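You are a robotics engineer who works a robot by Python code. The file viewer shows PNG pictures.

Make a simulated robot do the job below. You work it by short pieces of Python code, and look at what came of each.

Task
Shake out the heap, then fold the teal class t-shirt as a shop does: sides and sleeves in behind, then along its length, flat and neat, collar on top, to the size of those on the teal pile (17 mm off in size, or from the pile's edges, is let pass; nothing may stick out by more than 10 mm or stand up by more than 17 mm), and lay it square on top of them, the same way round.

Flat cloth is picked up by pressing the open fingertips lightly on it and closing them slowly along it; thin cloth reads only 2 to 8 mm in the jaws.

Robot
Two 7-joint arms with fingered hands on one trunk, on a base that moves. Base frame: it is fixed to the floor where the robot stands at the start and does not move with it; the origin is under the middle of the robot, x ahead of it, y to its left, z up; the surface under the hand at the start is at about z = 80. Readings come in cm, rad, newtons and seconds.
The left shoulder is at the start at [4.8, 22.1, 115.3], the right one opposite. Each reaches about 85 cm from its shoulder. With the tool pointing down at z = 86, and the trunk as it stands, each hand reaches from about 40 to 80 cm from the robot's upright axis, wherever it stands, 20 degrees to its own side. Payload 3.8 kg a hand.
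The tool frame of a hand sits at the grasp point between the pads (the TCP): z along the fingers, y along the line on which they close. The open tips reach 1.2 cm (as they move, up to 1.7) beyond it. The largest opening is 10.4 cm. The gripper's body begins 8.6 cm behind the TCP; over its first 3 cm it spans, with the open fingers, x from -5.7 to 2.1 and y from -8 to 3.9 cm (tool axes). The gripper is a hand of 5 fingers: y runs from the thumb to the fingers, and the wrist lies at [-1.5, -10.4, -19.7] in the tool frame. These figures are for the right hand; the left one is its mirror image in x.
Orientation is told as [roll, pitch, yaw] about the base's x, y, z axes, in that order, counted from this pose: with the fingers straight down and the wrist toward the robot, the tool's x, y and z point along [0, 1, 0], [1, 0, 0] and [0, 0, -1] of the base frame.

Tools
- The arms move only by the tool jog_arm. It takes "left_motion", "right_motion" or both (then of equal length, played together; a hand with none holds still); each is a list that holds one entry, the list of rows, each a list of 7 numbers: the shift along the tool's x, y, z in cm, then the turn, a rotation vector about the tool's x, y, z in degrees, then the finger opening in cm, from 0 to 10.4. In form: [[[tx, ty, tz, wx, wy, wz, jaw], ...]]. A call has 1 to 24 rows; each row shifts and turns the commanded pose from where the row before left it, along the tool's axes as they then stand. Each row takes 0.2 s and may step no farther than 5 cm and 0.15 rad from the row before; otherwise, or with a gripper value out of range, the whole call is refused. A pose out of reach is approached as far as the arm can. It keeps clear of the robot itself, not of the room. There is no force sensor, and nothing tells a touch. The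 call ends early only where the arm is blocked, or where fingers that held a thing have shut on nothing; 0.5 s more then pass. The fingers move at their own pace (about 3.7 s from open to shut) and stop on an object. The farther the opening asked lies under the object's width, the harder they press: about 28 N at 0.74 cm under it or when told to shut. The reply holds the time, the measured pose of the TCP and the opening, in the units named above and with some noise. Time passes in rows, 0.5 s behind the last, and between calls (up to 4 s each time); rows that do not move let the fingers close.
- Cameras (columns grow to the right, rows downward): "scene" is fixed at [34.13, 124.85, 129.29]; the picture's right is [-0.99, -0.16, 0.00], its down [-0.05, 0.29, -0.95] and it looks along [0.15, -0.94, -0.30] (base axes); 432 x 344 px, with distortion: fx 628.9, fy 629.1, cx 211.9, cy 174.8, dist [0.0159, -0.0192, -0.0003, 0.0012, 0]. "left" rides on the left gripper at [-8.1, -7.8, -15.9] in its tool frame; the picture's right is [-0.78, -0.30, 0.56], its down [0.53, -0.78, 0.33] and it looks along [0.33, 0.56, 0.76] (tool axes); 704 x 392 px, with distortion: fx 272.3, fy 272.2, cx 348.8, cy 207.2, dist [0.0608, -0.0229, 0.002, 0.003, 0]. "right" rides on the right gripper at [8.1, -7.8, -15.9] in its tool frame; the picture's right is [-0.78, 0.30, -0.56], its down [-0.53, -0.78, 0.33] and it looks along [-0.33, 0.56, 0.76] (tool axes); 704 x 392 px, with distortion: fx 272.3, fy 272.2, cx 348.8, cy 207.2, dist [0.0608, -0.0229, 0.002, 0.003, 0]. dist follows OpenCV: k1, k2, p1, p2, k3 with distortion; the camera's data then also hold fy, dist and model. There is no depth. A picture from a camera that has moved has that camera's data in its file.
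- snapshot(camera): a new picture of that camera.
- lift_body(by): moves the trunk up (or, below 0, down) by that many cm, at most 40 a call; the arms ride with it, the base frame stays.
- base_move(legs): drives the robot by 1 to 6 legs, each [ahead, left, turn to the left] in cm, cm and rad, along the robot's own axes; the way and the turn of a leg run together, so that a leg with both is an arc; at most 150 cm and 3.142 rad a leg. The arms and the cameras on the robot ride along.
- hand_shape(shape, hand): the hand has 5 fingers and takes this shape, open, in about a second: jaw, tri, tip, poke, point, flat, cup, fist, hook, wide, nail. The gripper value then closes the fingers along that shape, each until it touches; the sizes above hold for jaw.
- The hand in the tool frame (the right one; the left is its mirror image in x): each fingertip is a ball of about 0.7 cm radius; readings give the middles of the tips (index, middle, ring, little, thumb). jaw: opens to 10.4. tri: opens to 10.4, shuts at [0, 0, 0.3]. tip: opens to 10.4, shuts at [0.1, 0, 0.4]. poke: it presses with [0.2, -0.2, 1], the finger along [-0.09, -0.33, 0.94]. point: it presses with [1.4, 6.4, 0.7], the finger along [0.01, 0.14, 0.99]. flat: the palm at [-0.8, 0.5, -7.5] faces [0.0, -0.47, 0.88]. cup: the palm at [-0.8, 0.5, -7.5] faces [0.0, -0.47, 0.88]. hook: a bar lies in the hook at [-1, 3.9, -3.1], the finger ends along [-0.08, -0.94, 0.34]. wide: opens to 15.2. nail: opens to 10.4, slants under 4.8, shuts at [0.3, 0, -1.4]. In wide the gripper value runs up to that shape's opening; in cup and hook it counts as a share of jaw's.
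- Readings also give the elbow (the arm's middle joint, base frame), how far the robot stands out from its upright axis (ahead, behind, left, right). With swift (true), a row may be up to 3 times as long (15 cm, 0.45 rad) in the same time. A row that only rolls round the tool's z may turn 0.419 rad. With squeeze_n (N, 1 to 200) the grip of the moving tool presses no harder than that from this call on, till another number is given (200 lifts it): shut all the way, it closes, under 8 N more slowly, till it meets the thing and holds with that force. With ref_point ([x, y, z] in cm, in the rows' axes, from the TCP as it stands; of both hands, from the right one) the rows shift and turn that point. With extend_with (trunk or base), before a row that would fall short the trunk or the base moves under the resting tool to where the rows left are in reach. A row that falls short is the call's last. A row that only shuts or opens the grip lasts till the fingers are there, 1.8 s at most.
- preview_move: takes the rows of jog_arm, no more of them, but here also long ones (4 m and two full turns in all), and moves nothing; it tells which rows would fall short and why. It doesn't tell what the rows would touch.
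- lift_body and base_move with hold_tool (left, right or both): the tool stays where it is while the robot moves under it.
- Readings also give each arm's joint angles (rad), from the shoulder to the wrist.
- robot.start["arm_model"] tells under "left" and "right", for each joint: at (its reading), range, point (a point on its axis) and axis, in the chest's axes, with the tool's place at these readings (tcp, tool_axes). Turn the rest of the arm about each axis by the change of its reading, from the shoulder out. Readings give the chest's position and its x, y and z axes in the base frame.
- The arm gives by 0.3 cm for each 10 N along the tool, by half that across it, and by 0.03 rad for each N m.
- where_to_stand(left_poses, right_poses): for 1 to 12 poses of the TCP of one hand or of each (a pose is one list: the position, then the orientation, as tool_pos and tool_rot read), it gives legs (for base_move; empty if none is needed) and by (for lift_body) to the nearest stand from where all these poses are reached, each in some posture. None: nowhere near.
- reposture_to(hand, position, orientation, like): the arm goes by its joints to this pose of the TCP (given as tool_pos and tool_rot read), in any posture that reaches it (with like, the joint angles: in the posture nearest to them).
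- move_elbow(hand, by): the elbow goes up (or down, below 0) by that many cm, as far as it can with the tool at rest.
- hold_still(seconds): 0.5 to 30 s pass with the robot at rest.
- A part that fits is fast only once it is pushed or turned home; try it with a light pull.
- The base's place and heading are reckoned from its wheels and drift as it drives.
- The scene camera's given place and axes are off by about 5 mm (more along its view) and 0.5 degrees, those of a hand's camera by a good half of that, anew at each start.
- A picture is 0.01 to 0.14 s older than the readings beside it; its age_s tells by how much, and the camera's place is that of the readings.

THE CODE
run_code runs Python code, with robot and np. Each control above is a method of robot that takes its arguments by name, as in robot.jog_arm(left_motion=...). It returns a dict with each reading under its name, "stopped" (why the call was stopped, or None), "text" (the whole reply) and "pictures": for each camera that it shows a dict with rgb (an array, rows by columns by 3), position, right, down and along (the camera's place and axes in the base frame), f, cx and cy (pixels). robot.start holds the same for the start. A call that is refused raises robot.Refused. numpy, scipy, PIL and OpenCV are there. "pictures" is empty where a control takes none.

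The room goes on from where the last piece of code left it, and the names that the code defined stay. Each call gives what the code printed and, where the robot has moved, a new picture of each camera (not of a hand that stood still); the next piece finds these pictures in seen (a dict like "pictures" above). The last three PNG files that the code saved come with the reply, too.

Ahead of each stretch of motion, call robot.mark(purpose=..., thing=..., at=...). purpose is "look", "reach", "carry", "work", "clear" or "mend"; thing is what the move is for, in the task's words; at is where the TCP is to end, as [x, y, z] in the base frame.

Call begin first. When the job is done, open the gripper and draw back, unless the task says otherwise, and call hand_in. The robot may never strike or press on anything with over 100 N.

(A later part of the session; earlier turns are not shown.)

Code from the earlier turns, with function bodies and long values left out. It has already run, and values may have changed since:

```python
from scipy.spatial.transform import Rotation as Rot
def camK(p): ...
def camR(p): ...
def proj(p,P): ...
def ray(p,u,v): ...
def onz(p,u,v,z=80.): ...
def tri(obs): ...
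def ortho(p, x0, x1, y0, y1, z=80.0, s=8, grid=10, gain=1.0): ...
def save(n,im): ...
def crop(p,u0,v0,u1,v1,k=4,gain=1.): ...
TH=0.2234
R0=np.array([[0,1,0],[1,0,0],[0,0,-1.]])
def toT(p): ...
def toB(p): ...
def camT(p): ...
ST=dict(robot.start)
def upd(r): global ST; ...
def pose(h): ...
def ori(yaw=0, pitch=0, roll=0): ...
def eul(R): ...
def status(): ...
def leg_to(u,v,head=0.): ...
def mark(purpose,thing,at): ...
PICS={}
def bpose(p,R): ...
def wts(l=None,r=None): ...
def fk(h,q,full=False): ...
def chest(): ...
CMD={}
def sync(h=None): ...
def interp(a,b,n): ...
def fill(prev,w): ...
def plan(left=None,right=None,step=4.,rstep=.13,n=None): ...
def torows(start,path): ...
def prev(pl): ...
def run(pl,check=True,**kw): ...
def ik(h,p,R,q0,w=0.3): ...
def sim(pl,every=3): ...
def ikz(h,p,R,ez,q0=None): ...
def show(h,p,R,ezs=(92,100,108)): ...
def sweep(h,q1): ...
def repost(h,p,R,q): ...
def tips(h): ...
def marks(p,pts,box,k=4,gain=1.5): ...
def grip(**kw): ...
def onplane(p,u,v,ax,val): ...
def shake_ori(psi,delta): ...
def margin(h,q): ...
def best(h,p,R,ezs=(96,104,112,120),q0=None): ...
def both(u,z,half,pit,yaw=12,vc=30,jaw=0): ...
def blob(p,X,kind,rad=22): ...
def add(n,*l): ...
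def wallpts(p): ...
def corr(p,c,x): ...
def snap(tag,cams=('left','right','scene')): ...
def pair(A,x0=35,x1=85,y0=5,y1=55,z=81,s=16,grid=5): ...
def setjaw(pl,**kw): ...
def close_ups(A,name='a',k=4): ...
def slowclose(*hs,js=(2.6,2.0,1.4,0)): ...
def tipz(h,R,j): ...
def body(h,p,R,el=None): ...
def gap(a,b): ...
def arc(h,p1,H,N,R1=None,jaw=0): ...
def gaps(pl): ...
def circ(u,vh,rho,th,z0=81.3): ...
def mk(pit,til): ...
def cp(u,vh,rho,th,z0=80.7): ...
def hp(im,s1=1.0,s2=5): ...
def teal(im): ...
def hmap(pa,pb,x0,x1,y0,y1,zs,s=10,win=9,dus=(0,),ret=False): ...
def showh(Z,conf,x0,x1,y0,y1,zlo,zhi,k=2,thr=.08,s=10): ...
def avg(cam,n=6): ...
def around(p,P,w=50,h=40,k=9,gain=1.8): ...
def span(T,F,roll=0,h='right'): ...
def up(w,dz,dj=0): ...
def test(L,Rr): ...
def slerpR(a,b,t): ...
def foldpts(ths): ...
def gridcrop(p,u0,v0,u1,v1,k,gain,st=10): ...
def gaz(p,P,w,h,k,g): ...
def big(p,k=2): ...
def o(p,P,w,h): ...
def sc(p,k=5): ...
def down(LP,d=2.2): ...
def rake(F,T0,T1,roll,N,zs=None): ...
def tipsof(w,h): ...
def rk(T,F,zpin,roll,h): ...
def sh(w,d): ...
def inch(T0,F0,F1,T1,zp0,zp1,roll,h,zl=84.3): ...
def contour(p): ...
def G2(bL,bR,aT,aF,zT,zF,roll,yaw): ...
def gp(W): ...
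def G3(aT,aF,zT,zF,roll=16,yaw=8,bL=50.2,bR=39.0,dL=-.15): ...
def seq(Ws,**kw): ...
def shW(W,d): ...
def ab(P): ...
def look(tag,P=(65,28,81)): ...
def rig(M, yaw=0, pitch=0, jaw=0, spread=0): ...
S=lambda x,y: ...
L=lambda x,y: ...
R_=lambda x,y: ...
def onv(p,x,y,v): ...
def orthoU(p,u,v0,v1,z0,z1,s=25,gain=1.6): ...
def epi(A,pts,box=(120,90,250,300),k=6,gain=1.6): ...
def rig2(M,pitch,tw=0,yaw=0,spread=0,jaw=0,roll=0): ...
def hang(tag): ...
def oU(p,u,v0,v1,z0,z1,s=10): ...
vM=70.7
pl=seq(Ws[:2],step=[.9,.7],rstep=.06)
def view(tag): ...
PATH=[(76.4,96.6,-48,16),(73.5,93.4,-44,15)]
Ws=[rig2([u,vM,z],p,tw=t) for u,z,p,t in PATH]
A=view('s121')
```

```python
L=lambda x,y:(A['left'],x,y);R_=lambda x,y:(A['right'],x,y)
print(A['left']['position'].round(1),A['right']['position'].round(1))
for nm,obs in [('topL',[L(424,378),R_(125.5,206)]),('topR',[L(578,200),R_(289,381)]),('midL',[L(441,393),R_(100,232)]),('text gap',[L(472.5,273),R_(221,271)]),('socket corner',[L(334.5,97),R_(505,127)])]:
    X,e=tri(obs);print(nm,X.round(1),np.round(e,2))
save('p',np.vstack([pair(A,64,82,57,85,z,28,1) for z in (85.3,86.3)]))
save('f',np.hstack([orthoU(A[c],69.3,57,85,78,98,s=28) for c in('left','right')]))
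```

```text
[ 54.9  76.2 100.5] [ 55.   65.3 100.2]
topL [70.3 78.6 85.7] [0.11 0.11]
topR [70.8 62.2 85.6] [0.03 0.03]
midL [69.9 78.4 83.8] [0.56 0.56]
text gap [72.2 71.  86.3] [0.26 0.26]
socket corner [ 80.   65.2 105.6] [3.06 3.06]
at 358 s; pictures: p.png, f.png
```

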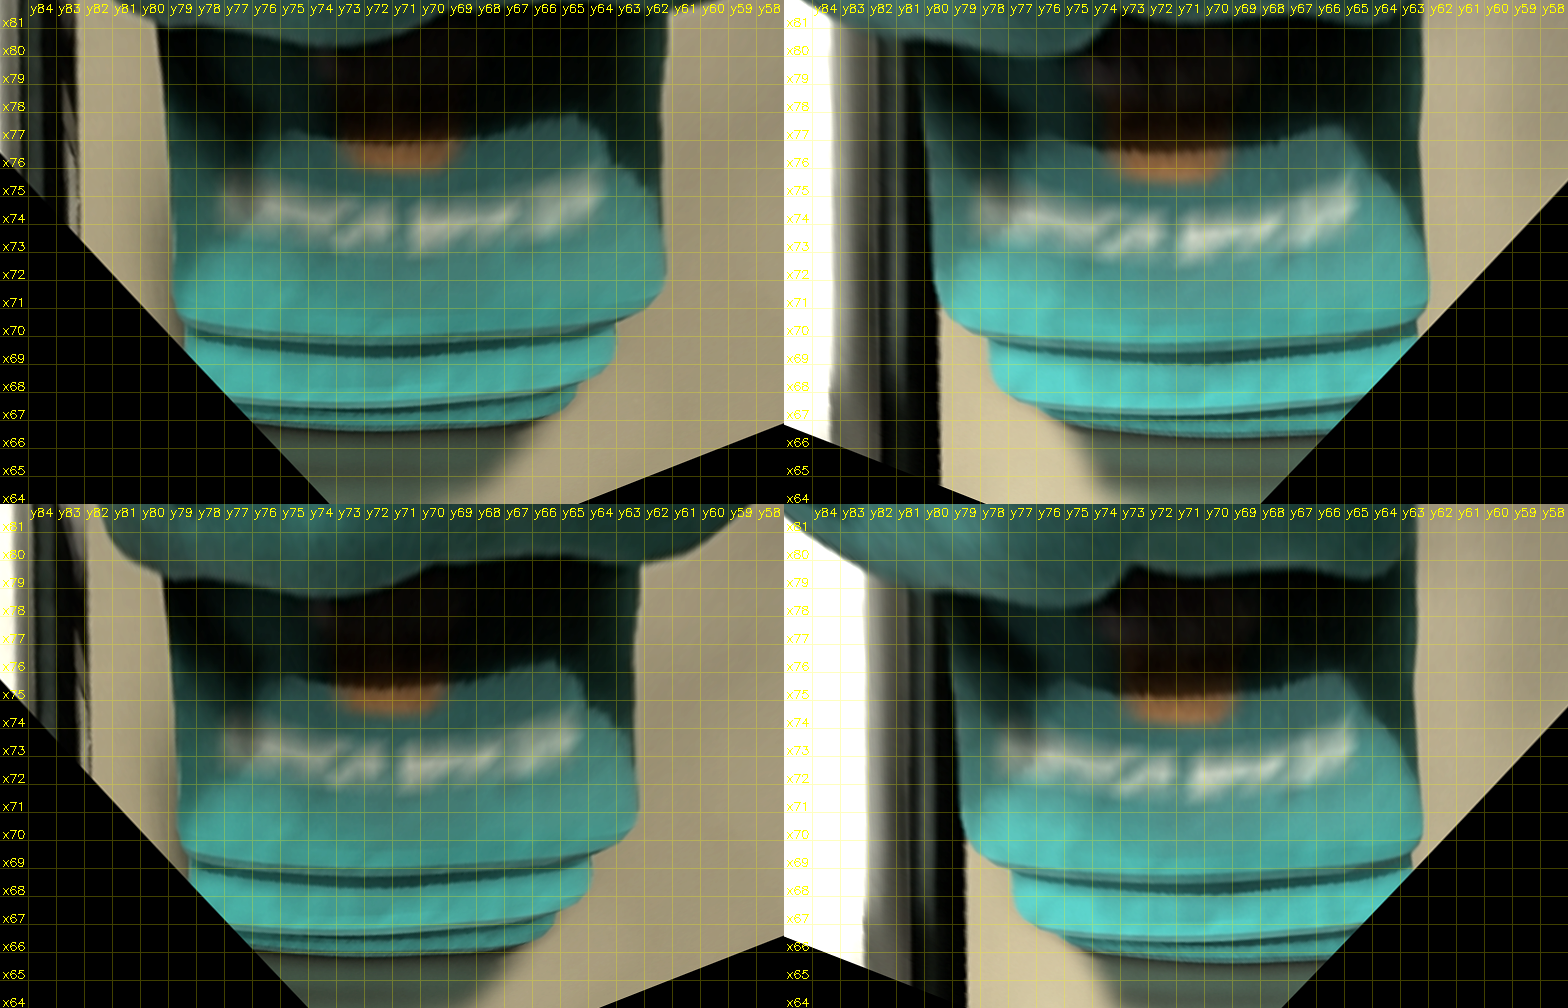

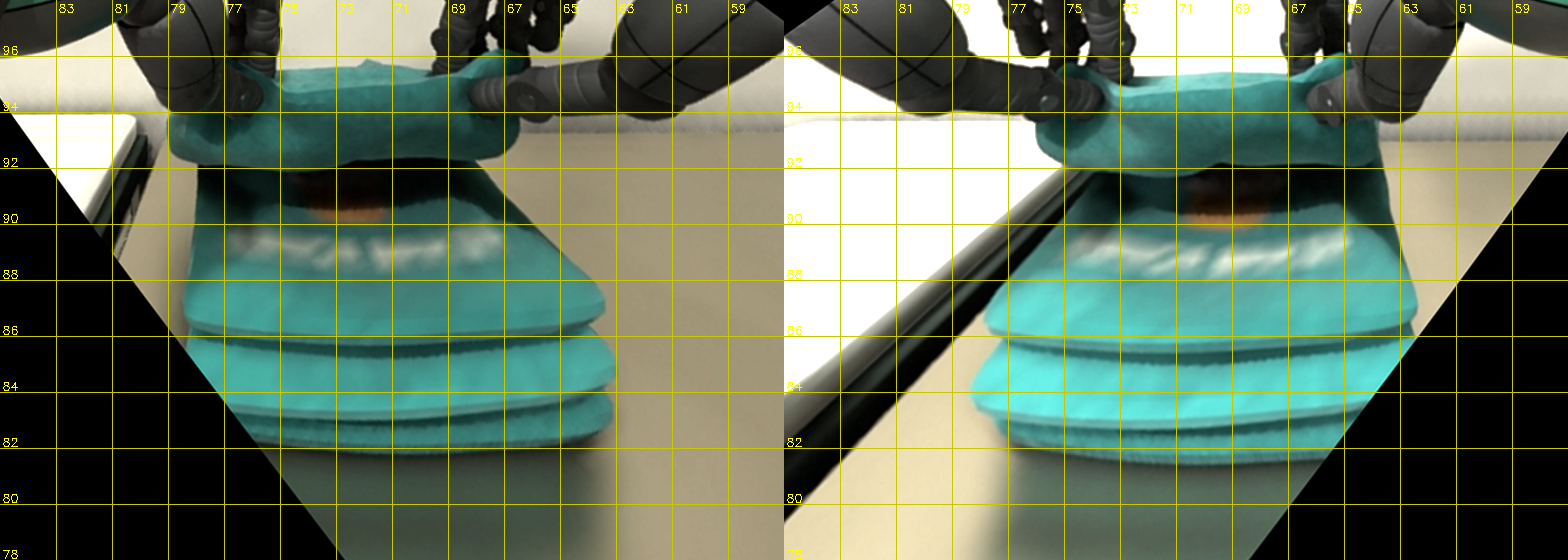

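```python
vM=70.45
PATH=[(71.9,91.2,-48,14),(70.7,88.9,-53,13),(70.2,87.5,-55,12)]
Ws=[rig2([u,vM,z],p,tw=t) for u,z,p,t in PATH]
pl=seq(Ws,step=.8,rstep=.06);sim(pl,30)
r=run(pl)
A=view('s122')
save('f',np.hstack([orthoU(A[c],70,57,85,78,98,s=28) for c in('left','right')]))
```

```text
left 9 [70. 76. 87.] e0.00 [ 0.39  0.32 -0.42  1.69  0.35 -0.26 -0.07] elb [21. 99. 88.] wr [51. 86. 92.]
right 9 [70. 65. 88.] e0.00 [ 0.41  0.24 -0.45  1.67  0.13 -0.28  0.08] elb [21. 41. 87.] wr [51. 55. 92.]
preview 10 rows: ok
left err [-0.14  0.1   0.17] 0.5 tips [[-0.1, 1.02, 0.5], [1.17, 0.95, 0.44], [2.89, 0.18, 0.07], [4.2, 0.37, -1.2], [-0.01, -0.46, 0.15]]
right err [-0.2   0.1   0.03] 0.3 tips [[0.74, 1.26, 0.54], [-0.99, 1.05, 0.43], [-2.9, 0.38, 0.0], [-4.24, 0.42, -1.12], [0.49, -0.5, 0.11]]
left [70.02 76.05 87.61] rpy [ 10.1 -50.2 -32.7] open 0.12 elbow [21. 99. 88.] q [0.396, 0.33, -0.422, 1.693, 0.356, -0.253, -0.061]
right [70.04 65.05 87.59] rpy [-10.2 -49.9  32.4] open 0.43 elbow [21. 41. 87.] q [0.401, 0.241, -0.449, 1.682, 0.122, -0.288, 0.091]
base [ 6.1 68.3] 0.005 chest [  7.3  68.5 115. ] t 360.6 stopped None
at 361 s; pictures: scene, right, left, l.png, r.png, f.png
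```

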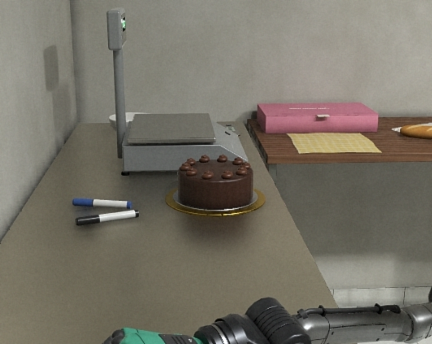

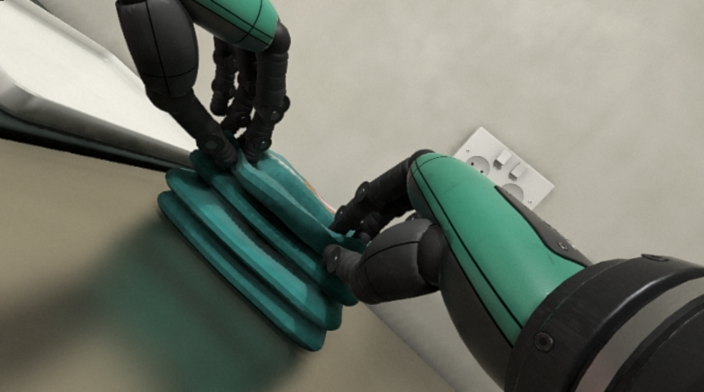

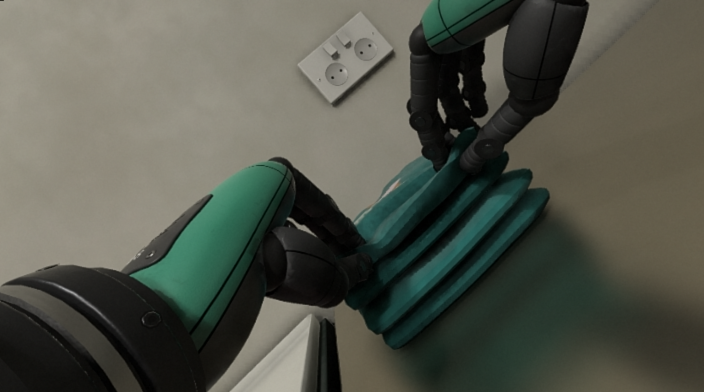

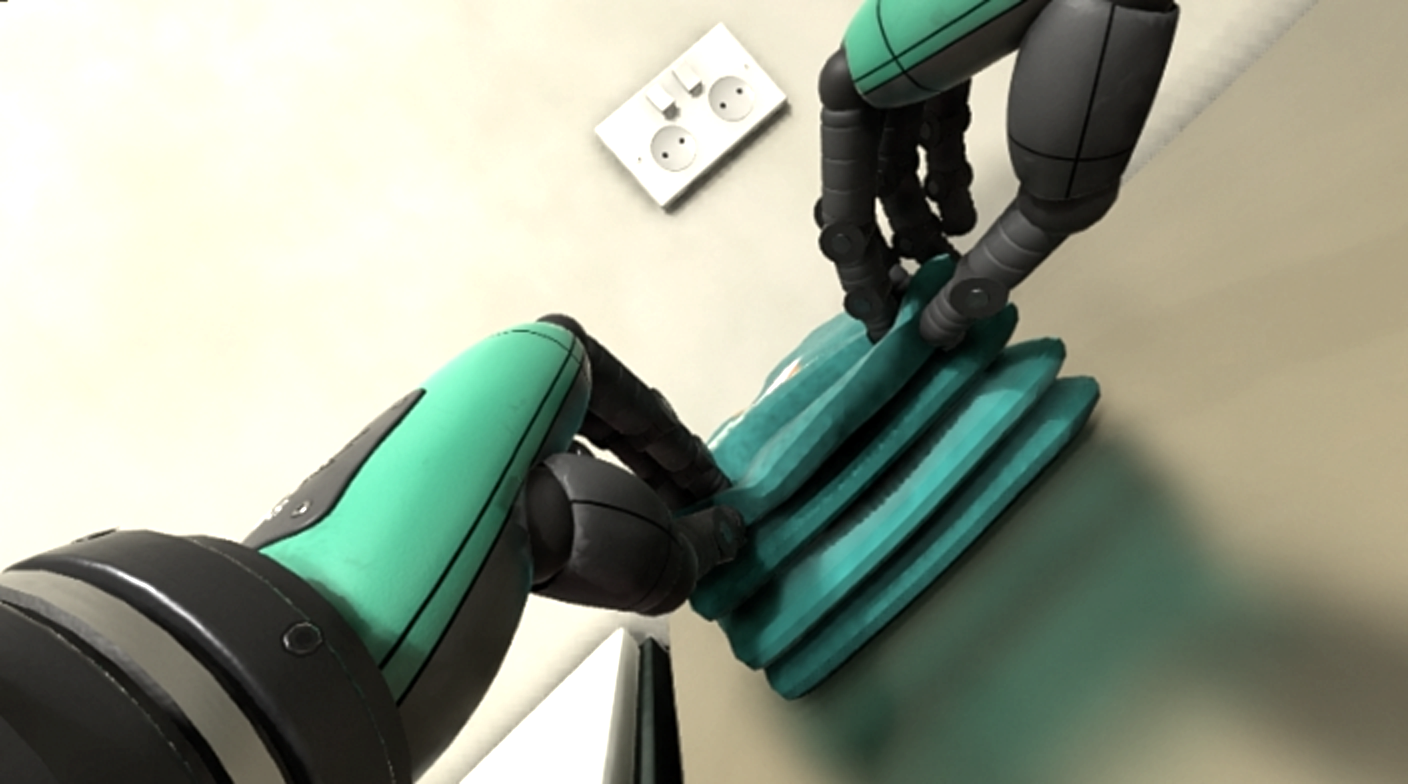

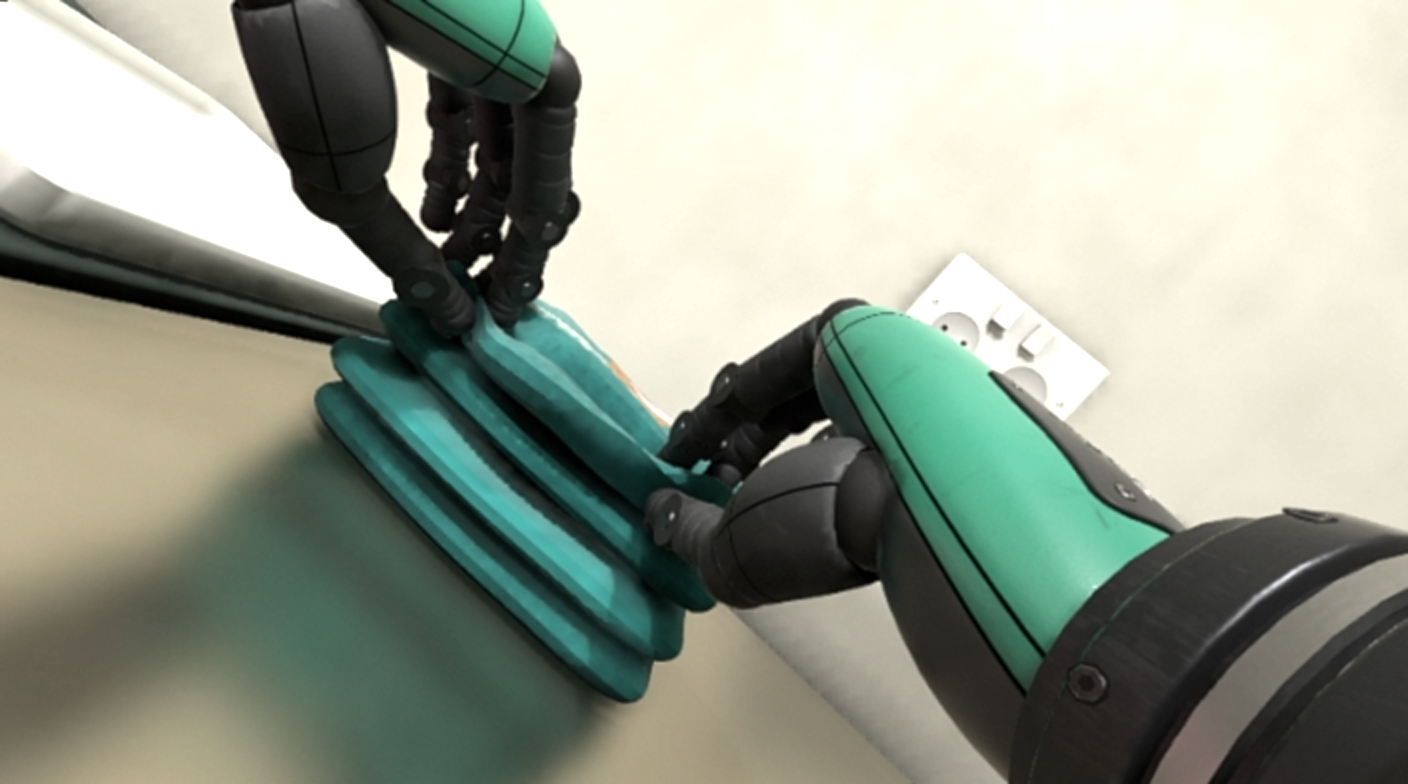

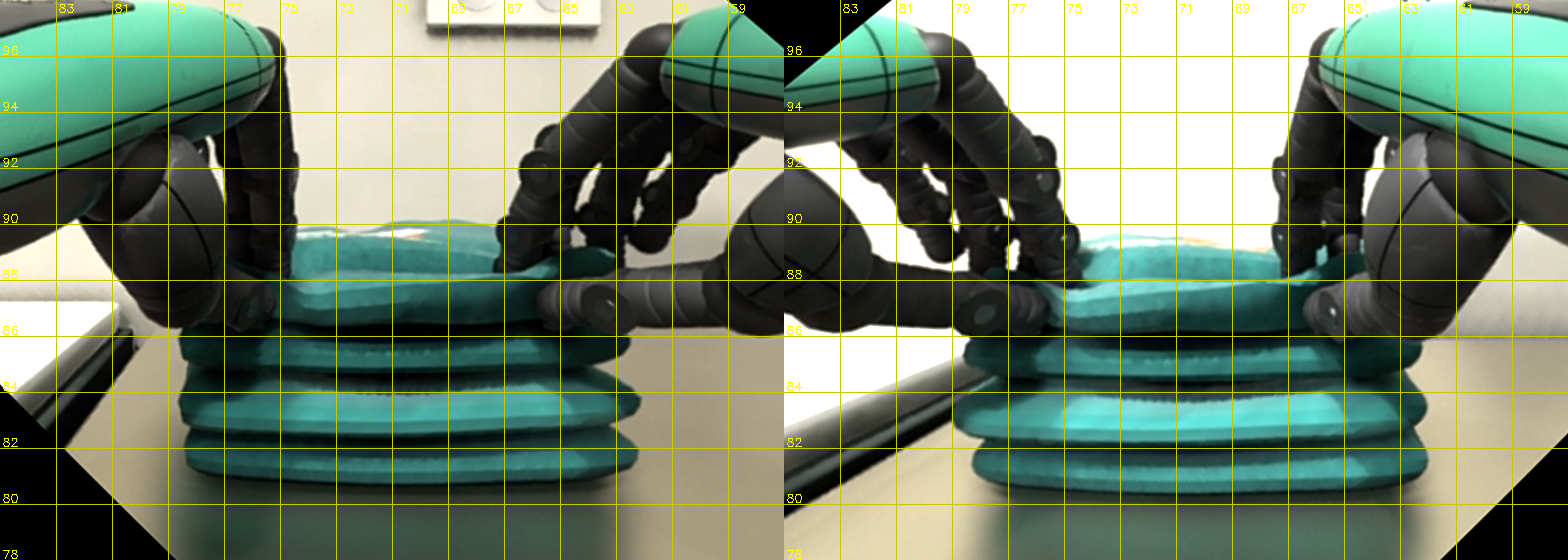

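```python
Wf=Ws[-1]
def jw(W,j,d): return {h:(W[h][0]+np.array(d),W[h][1],j) for h in W}
mark('clear','teal class t-shirt',[66,70.5,89.5])
seqW=[jw(Wf,1.4,(0,0,.2)),jw(Wf,2.0,(0,0,.45)),jw(Wf,2.6,(0,0,.7)),jw(Wf,3.2,(0,0,.95)),jw(Wf,3.4,(-1.2,0,1.05)),jw(Wf,3.4,(-3.2,0,1.3)),jw(Wf,3.4,(-5,0,3))]
We={'left':(np.array([73,84.5,101.]),ori(-14,-14,-4),3.4),'right':(np.array([73,56.5,101.]),ori(14,-14,4),3.4)}
pl=seq(seqW+[We],step=[1,1,1,1,.6,.8,1.3,2.4],n=[2,1,1,1,0,0,0,0],rstep=.11);gaps(pl)
r=run(pl)
A={c:avg(c,8) for c in ('left','right')};PICS['s123']=A
save('l',np.clip(big(A['left'],2)*1.7,0,255).astype(np.uint8)); save('r',np.clip(big(A['right'],2)*1.3,0,255).astype(np.uint8))
save('p',pair(A,64,96,57,85,88,29,1))
```

```text
gaps [5.7, 5.7, 5.7, 5.7, 5.7, 5.7, 5.7, 5.7, 5.7, 5.7, 5.7, 5.7, 5.7, 7.1, 8.5, 9.9, 11.3, 12.8, 14.3, 15.8]
preview 20 rows: ok
left err [-0.11  0.1   0.03] 0.3 tips [[-0.56, 2.4, 0.39], [1.14, 2.49, 0.37], [2.81, 2.36, 0.02], [4.3, 2.59, -1.25], [-0.02, -2.57, 0.26]]
right err [-0.11  0.17  0.02] 0.2 tips [[0.68, 2.36, 0.37], [-1.13, 2.42, 0.4], [-2.85, 2.49, 0.02], [-4.36, 2.61, -1.2], [0.04, -2.43, 0.31]]
left [ 72.89  84.6  101.03] rpy [ -4.1 -13.9 -14.2] open 3.29 elbow [34. 98. 98.] q [0.984, 0.291, -0.274, 1.566, 0.525, -1.401, 0.106]
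right [ 72.89  56.67 101.02] rpy [  4.  -13.8  14.1] open 3.17 elbow [35. 41. 98.] q [0.99, 0.223, -0.309, 1.573, 0.436, -1.419, 0.162]
base [ 6.1 68.3] 0.005 chest [  7.3  68.5 115. ] t 365.8 stopped None
at 366 s; pictures: scene, right, left, l.png, r.png, p.png
```

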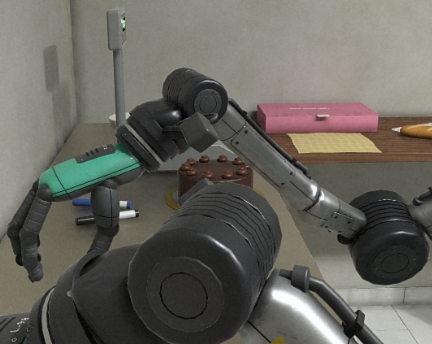

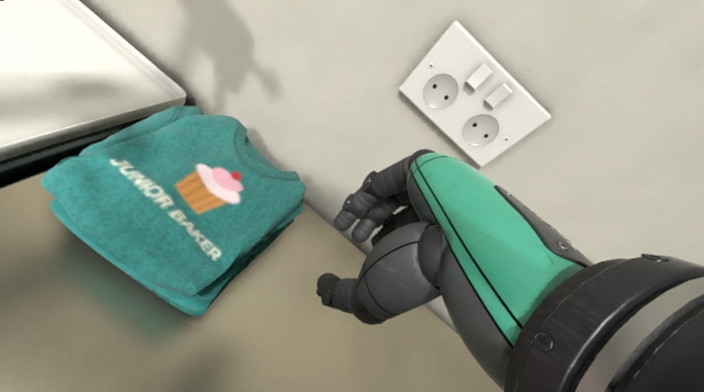

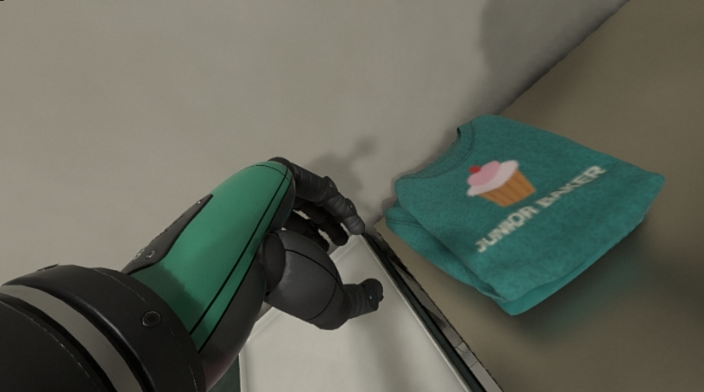

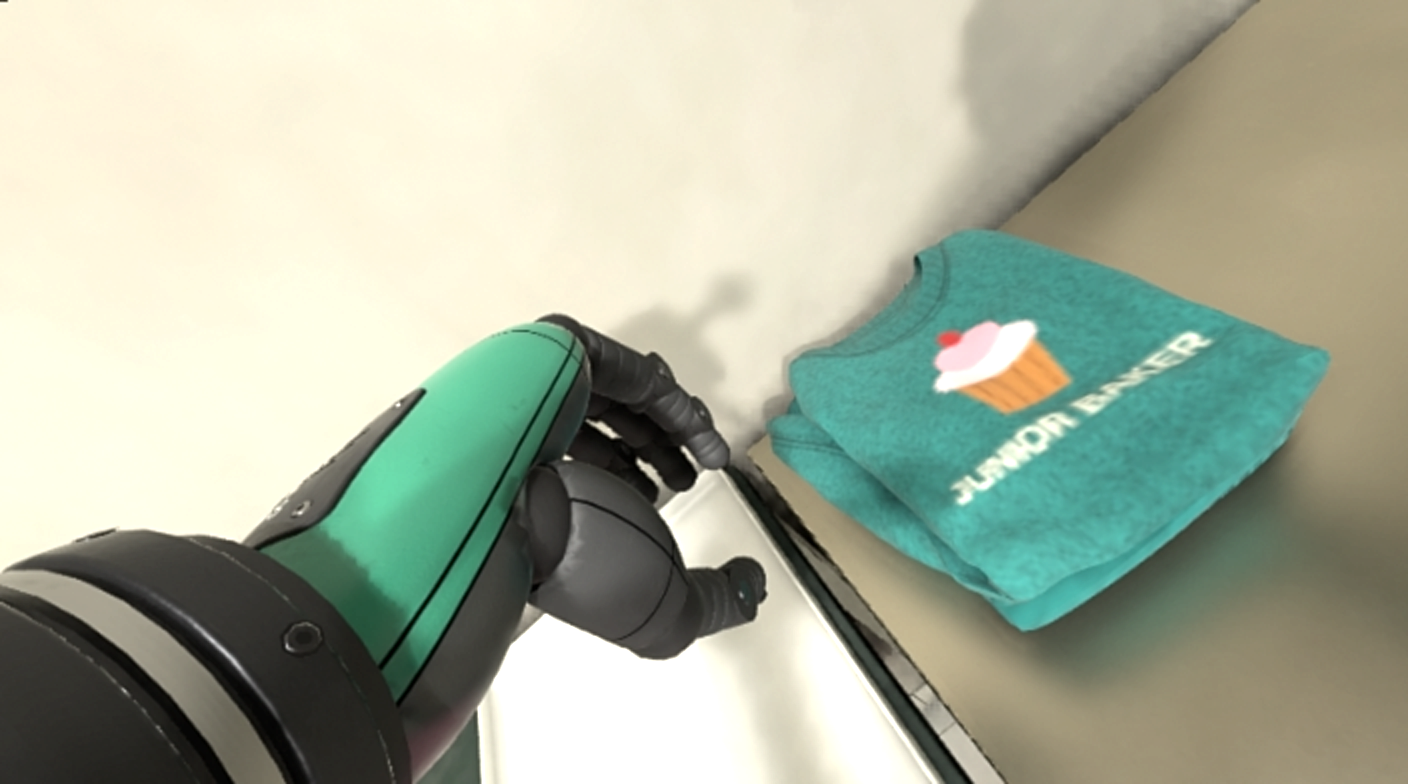

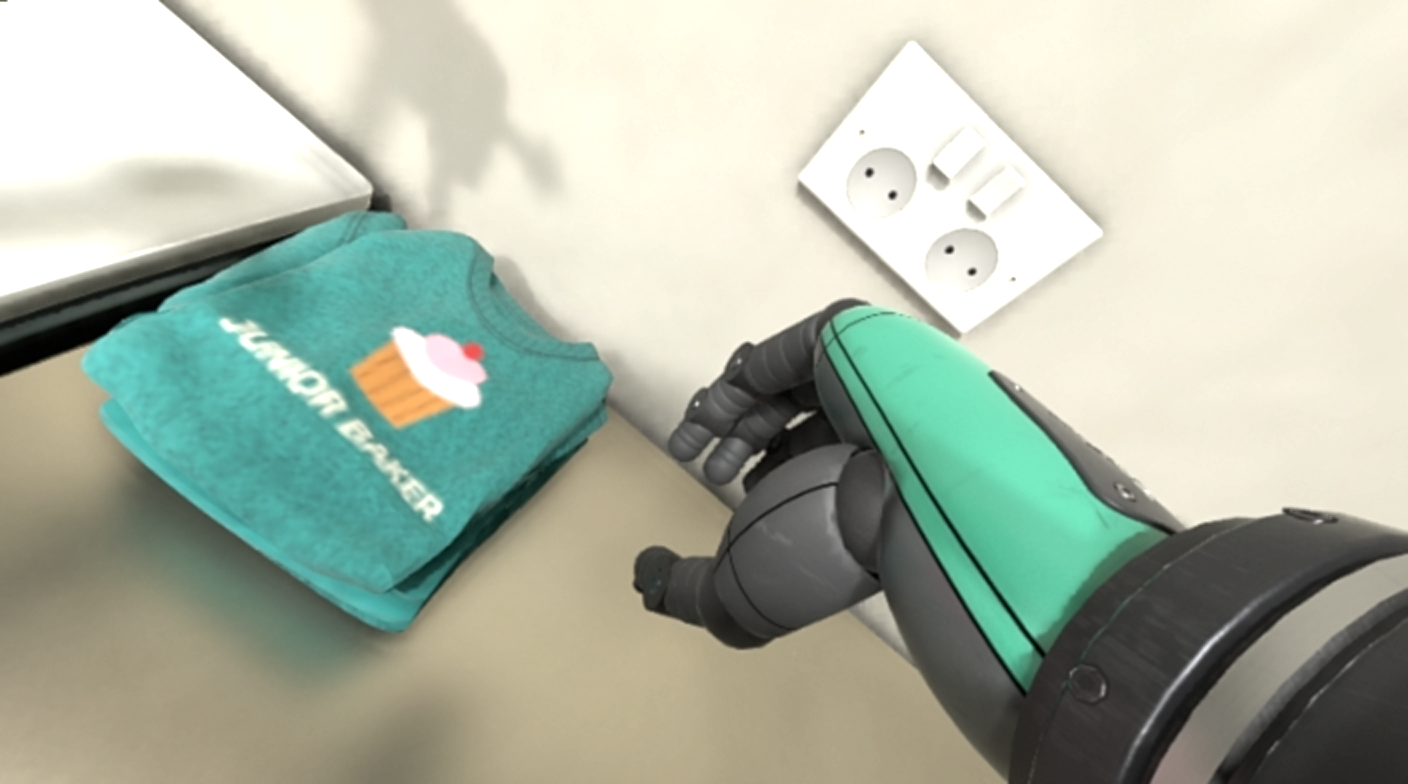

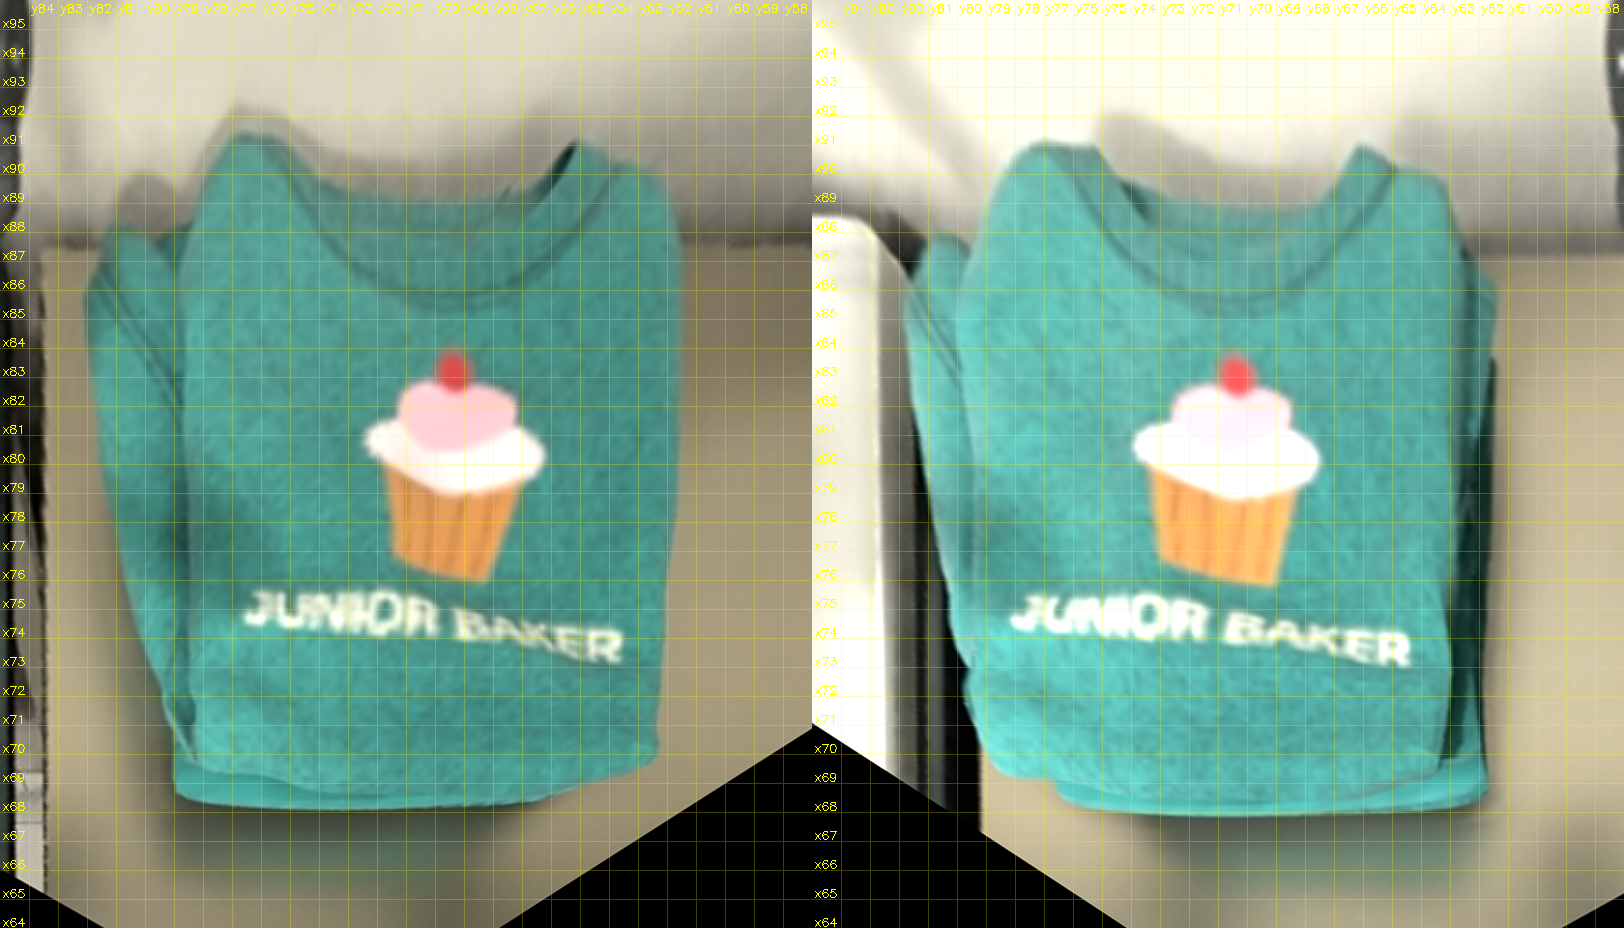

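```python
print(A['left']['position'].round(1),A['right']['position'].round(1))
Z,conf,du=hmap(A['left'],A['right'],66,94,58,85,np.arange(83,93,.15),win=6,dus=(-.5,-.25,0,.25))
print(du);save('h',showh(Z,conf,66,94,58,85,85,92,4))
save('l',gridcrop(A['left'],370,150,540,325,8,2.0,20));save('r',gridcrop(A['right'],30,90,250,220,7,1.5,20))
```

```text
[ 60.   80.7 115.5] [ 59.8  60.6 115.1]
-0.25
at 366 s; pictures: h.png, l.png, r.png
```

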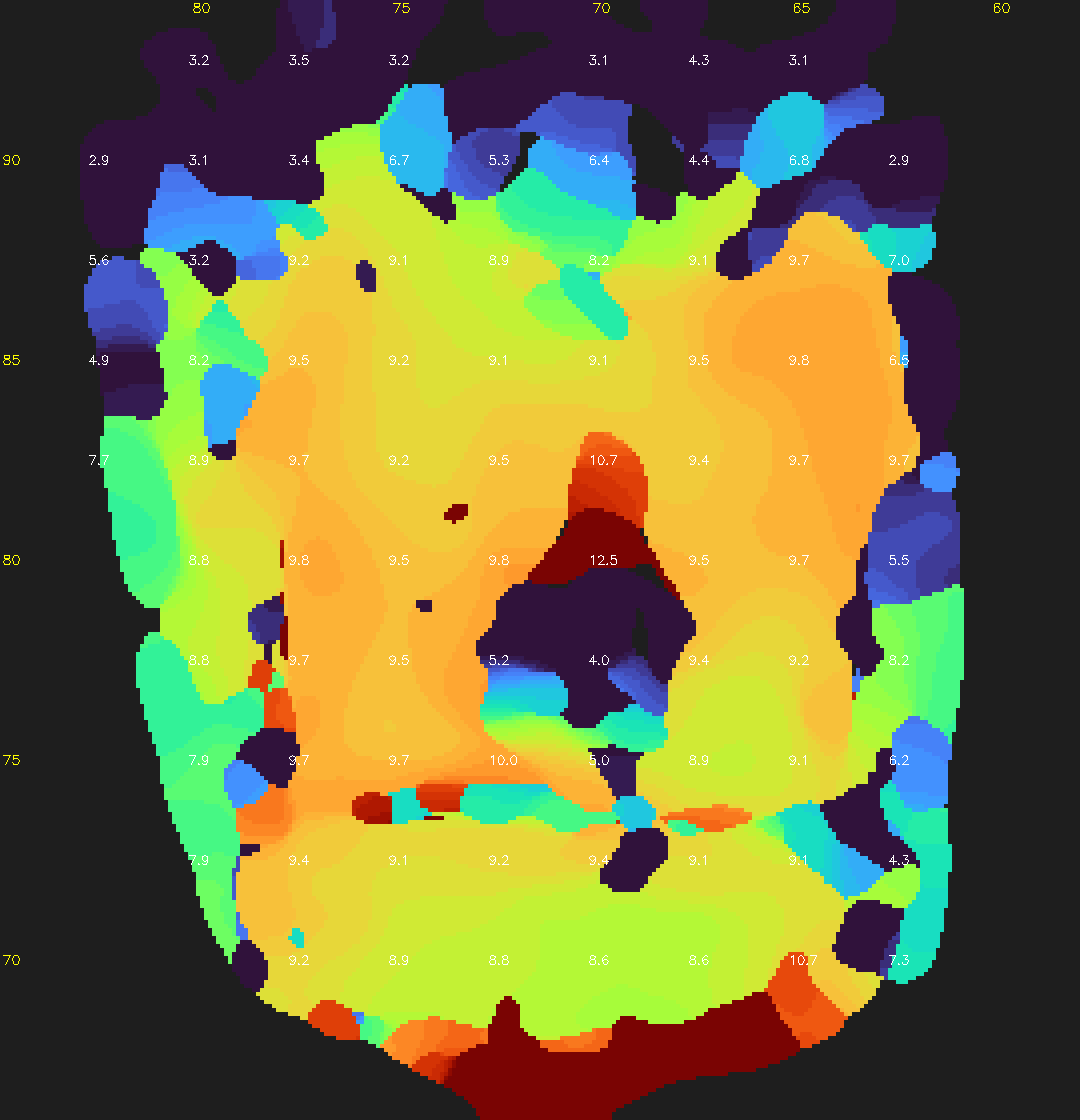

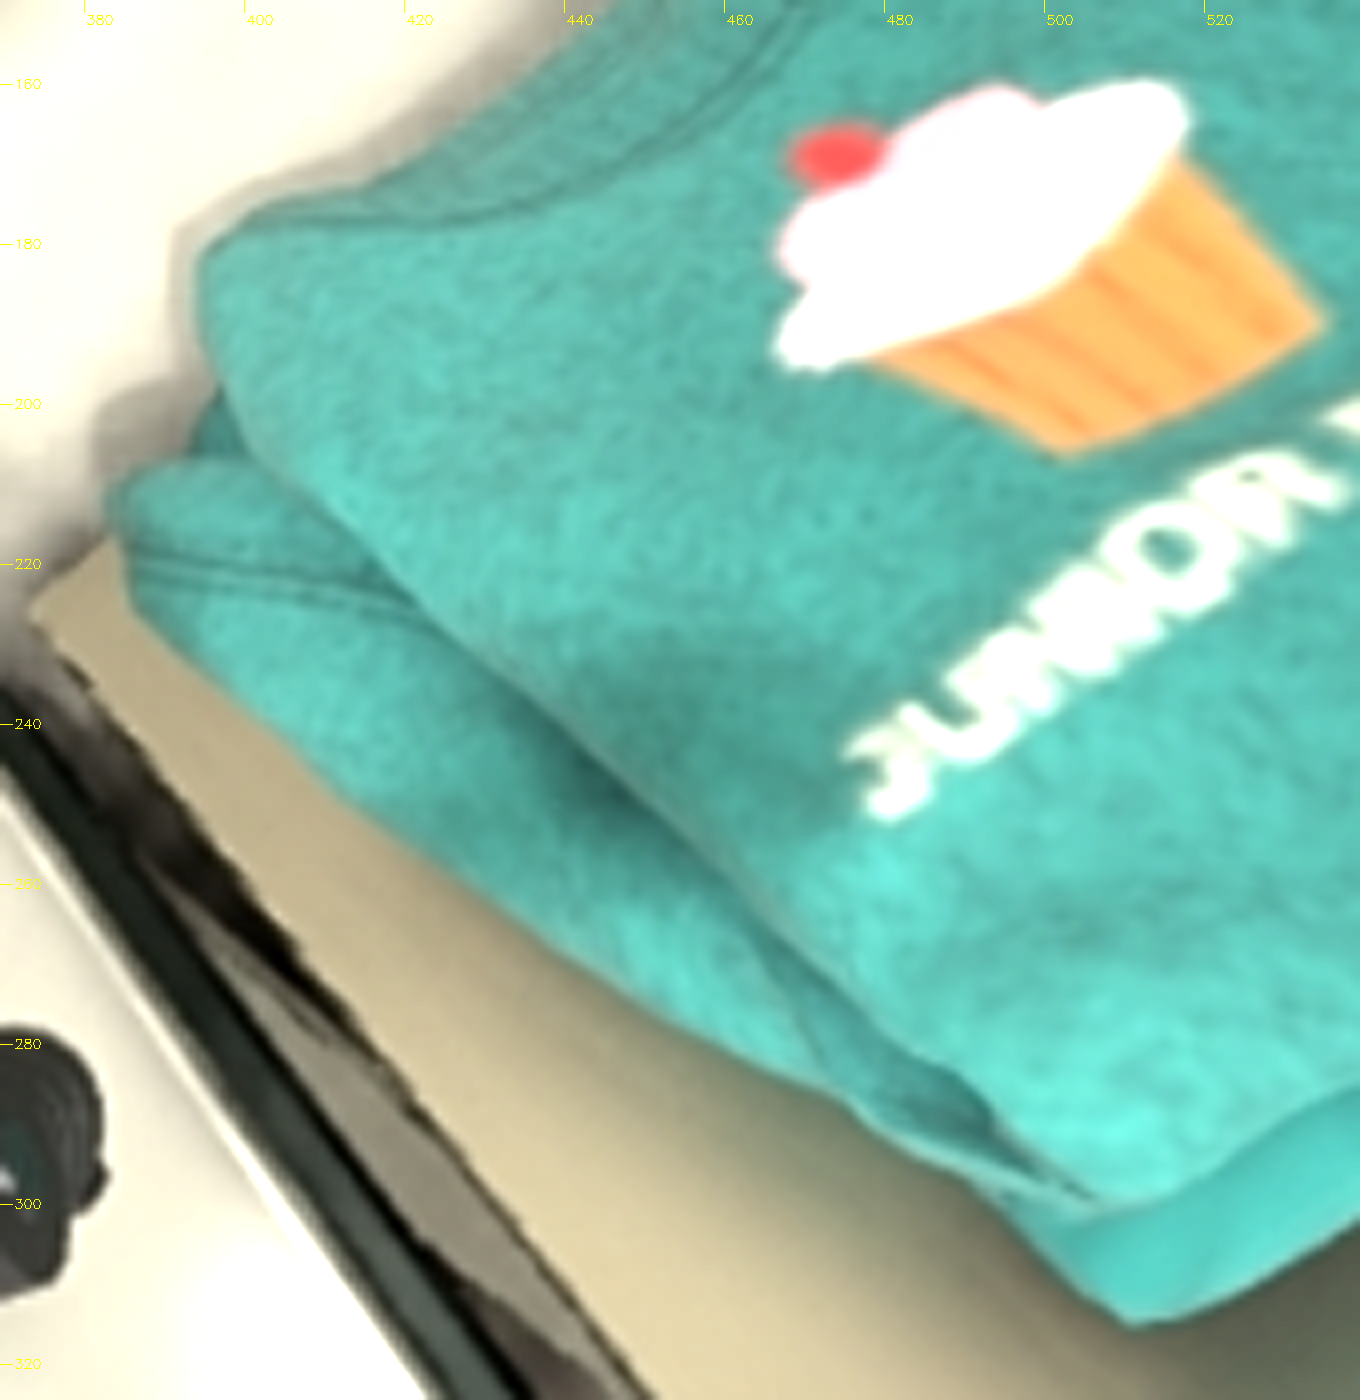

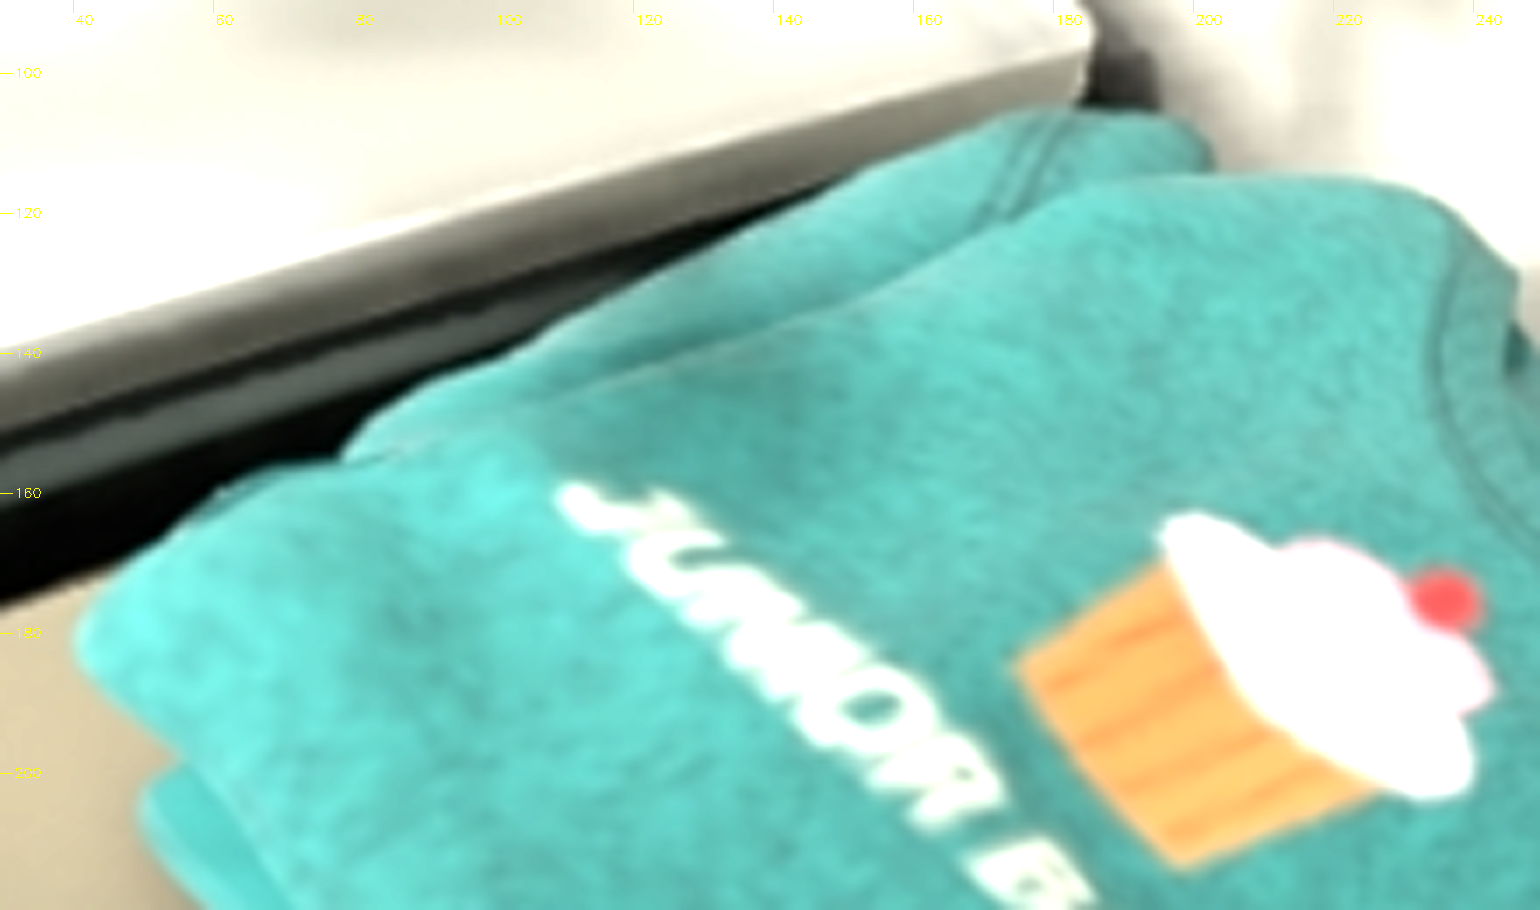

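```python
print(robot.start['arm_model']['left']['range'])
print(ST['left_tool_pos'],ST['left_tool_rot'],pose('left')[0],eul(pose('left')[1]))
def tobase(p,R):
    Rz=Rot.from_euler('z',TH).as_matrix();e=Rot.from_matrix(Rz@R@R0.T).as_euler('xyz');return [float(x) for x in toB(p)]+[float(x) for x in e]
print(np.round(tobase(*pose('left')),3))
tipF=np.array([1.1,10.6,-1.9])
def flatw(tip,yaw,pit,roll=0,j=10.4):
    R=ori(yaw,pit,roll);return (np.array(tip,float)-R@tipF,R,j)
for yaw in (-45,-55,-65,-75):
    w=[flatw((85,82,88),yaw,-18),flatw((85.5,75.5,87),yaw,-20)]
    r=robot.where_to_stand(left_poses=[tobase(x[0],x[1]) for x in w]);print(yaw,r['text'][:150])
    pl=plan(left=w,step=5,rstep=.15);sim(pl,50)
```

```text
[[-1.15192, 2.96706], [-0.40143, 2.56563], [-2.56563, 2.56563], [0.03491, 2.51327], [-2.86234, 2.86234], [-2.00713, 2.00713], [-3.00197, 3.00197]]
[52.34, 98.65, 101.03] [-0.072, -0.242, -0.024] [ 72.89489508  84.60279174 101.03      ] [ -4.12529612 -13.86557864 -14.17497585]
[ 5.2340e+01  9.8650e+01  1.0103e+02 -7.2000e-02 -2.4200e-01 -2.4000e-02]
-45 legs: []
by: -20.0
left 5 [78. 81. 82.] e0.00 [ 0.99  0.15 -0.21  0.81  1.03 -0.95 -0.98] elb [35. 95. 97.] wr [67. 94. 97.]
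-55 legs: [[0.0, 0.0, -0.262]]
by: -20.0
left 6 [79. 82. 82.] e0.49 [ 1.32  0.11 -0.19  0.19  1.24 -1.01 -1.45] elb [ 39.  94. 106.] wr [70. 97. 97.]
-65 legs: [[0.0, 7.5, 0.0], [0.0, 0.0, -0.524]]
by: -20.0
left 7 [81. 83. 82.] e3.78 [ 1.35  0.17 -0.57  0.19  1.63 -1.09 -1.56] elb [ 39.  94. 106.] wr [70. 98. 97.]
-75 legs: [[0.0, 22.5, 0.0], [0.0, 0.0, -0.524]]
by: -20.0
left 8 [82. 84. 82.] e7.20 [ 1.39  0.2  -0.87  0.19  1.92 -1.16 -1.66] elb [ 39.  94. 107.] wr [71. 99. 98.]
at 366 s; pictures: scene
```

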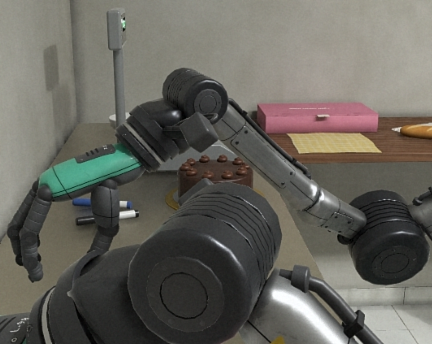

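```python
mark('mend','teal class t-shirt',[77,88,90])
r=upd(robot.hand_shape(shape='flat',hand='left'));print(r['stopped'],ST['left_fingertips'],ST['left_opening'],ST['left_shape'])
r=upd(robot.lift_body(by=-8,hold_tool='both'));print(r['stopped']);sync();status();print(CMD['left'][2],CMD['right'][2],ST['left_fingertips'])
A=view('s124')
```

```text
None [[-1.24, 9.4, -2.27], [1.04, 10.33, -1.58], [3.21, 8.99, -1.63], [5.41, 7.04, -3.07], [-4.57, 5.29, -4.61]] 9.6 flat
None
left [ 72.82  84.67 101.14] rpy [ -4.  -14.2 -14.3] open 9.6 elbow [39. 98. 92.] q [1.246, 0.281, -0.239, 1.648, 0.55, -1.63, 0.152]
right [ 72.85  56.66 101.18] rpy [  3.9 -14.   14.1] open 3.17 elbow [40. 41. 92.] q [1.255, 0.211, -0.279, 1.653, 0.469, -1.644, 0.206]
base [ 6.1 68.3] 0.005 chest [ 10.5  68.6 106.4] t 368.7 stopped None
3.4 3.4 [[-1.16, 9.59, -2.48], [1.07, 10.17, -1.35], [3.22, 9.79, -2.41], [5.53, 7.65, -3.54], [-4.12, 5.57, -4.68]]
at 369 s; pictures: scene, left, l.png, r.png
```

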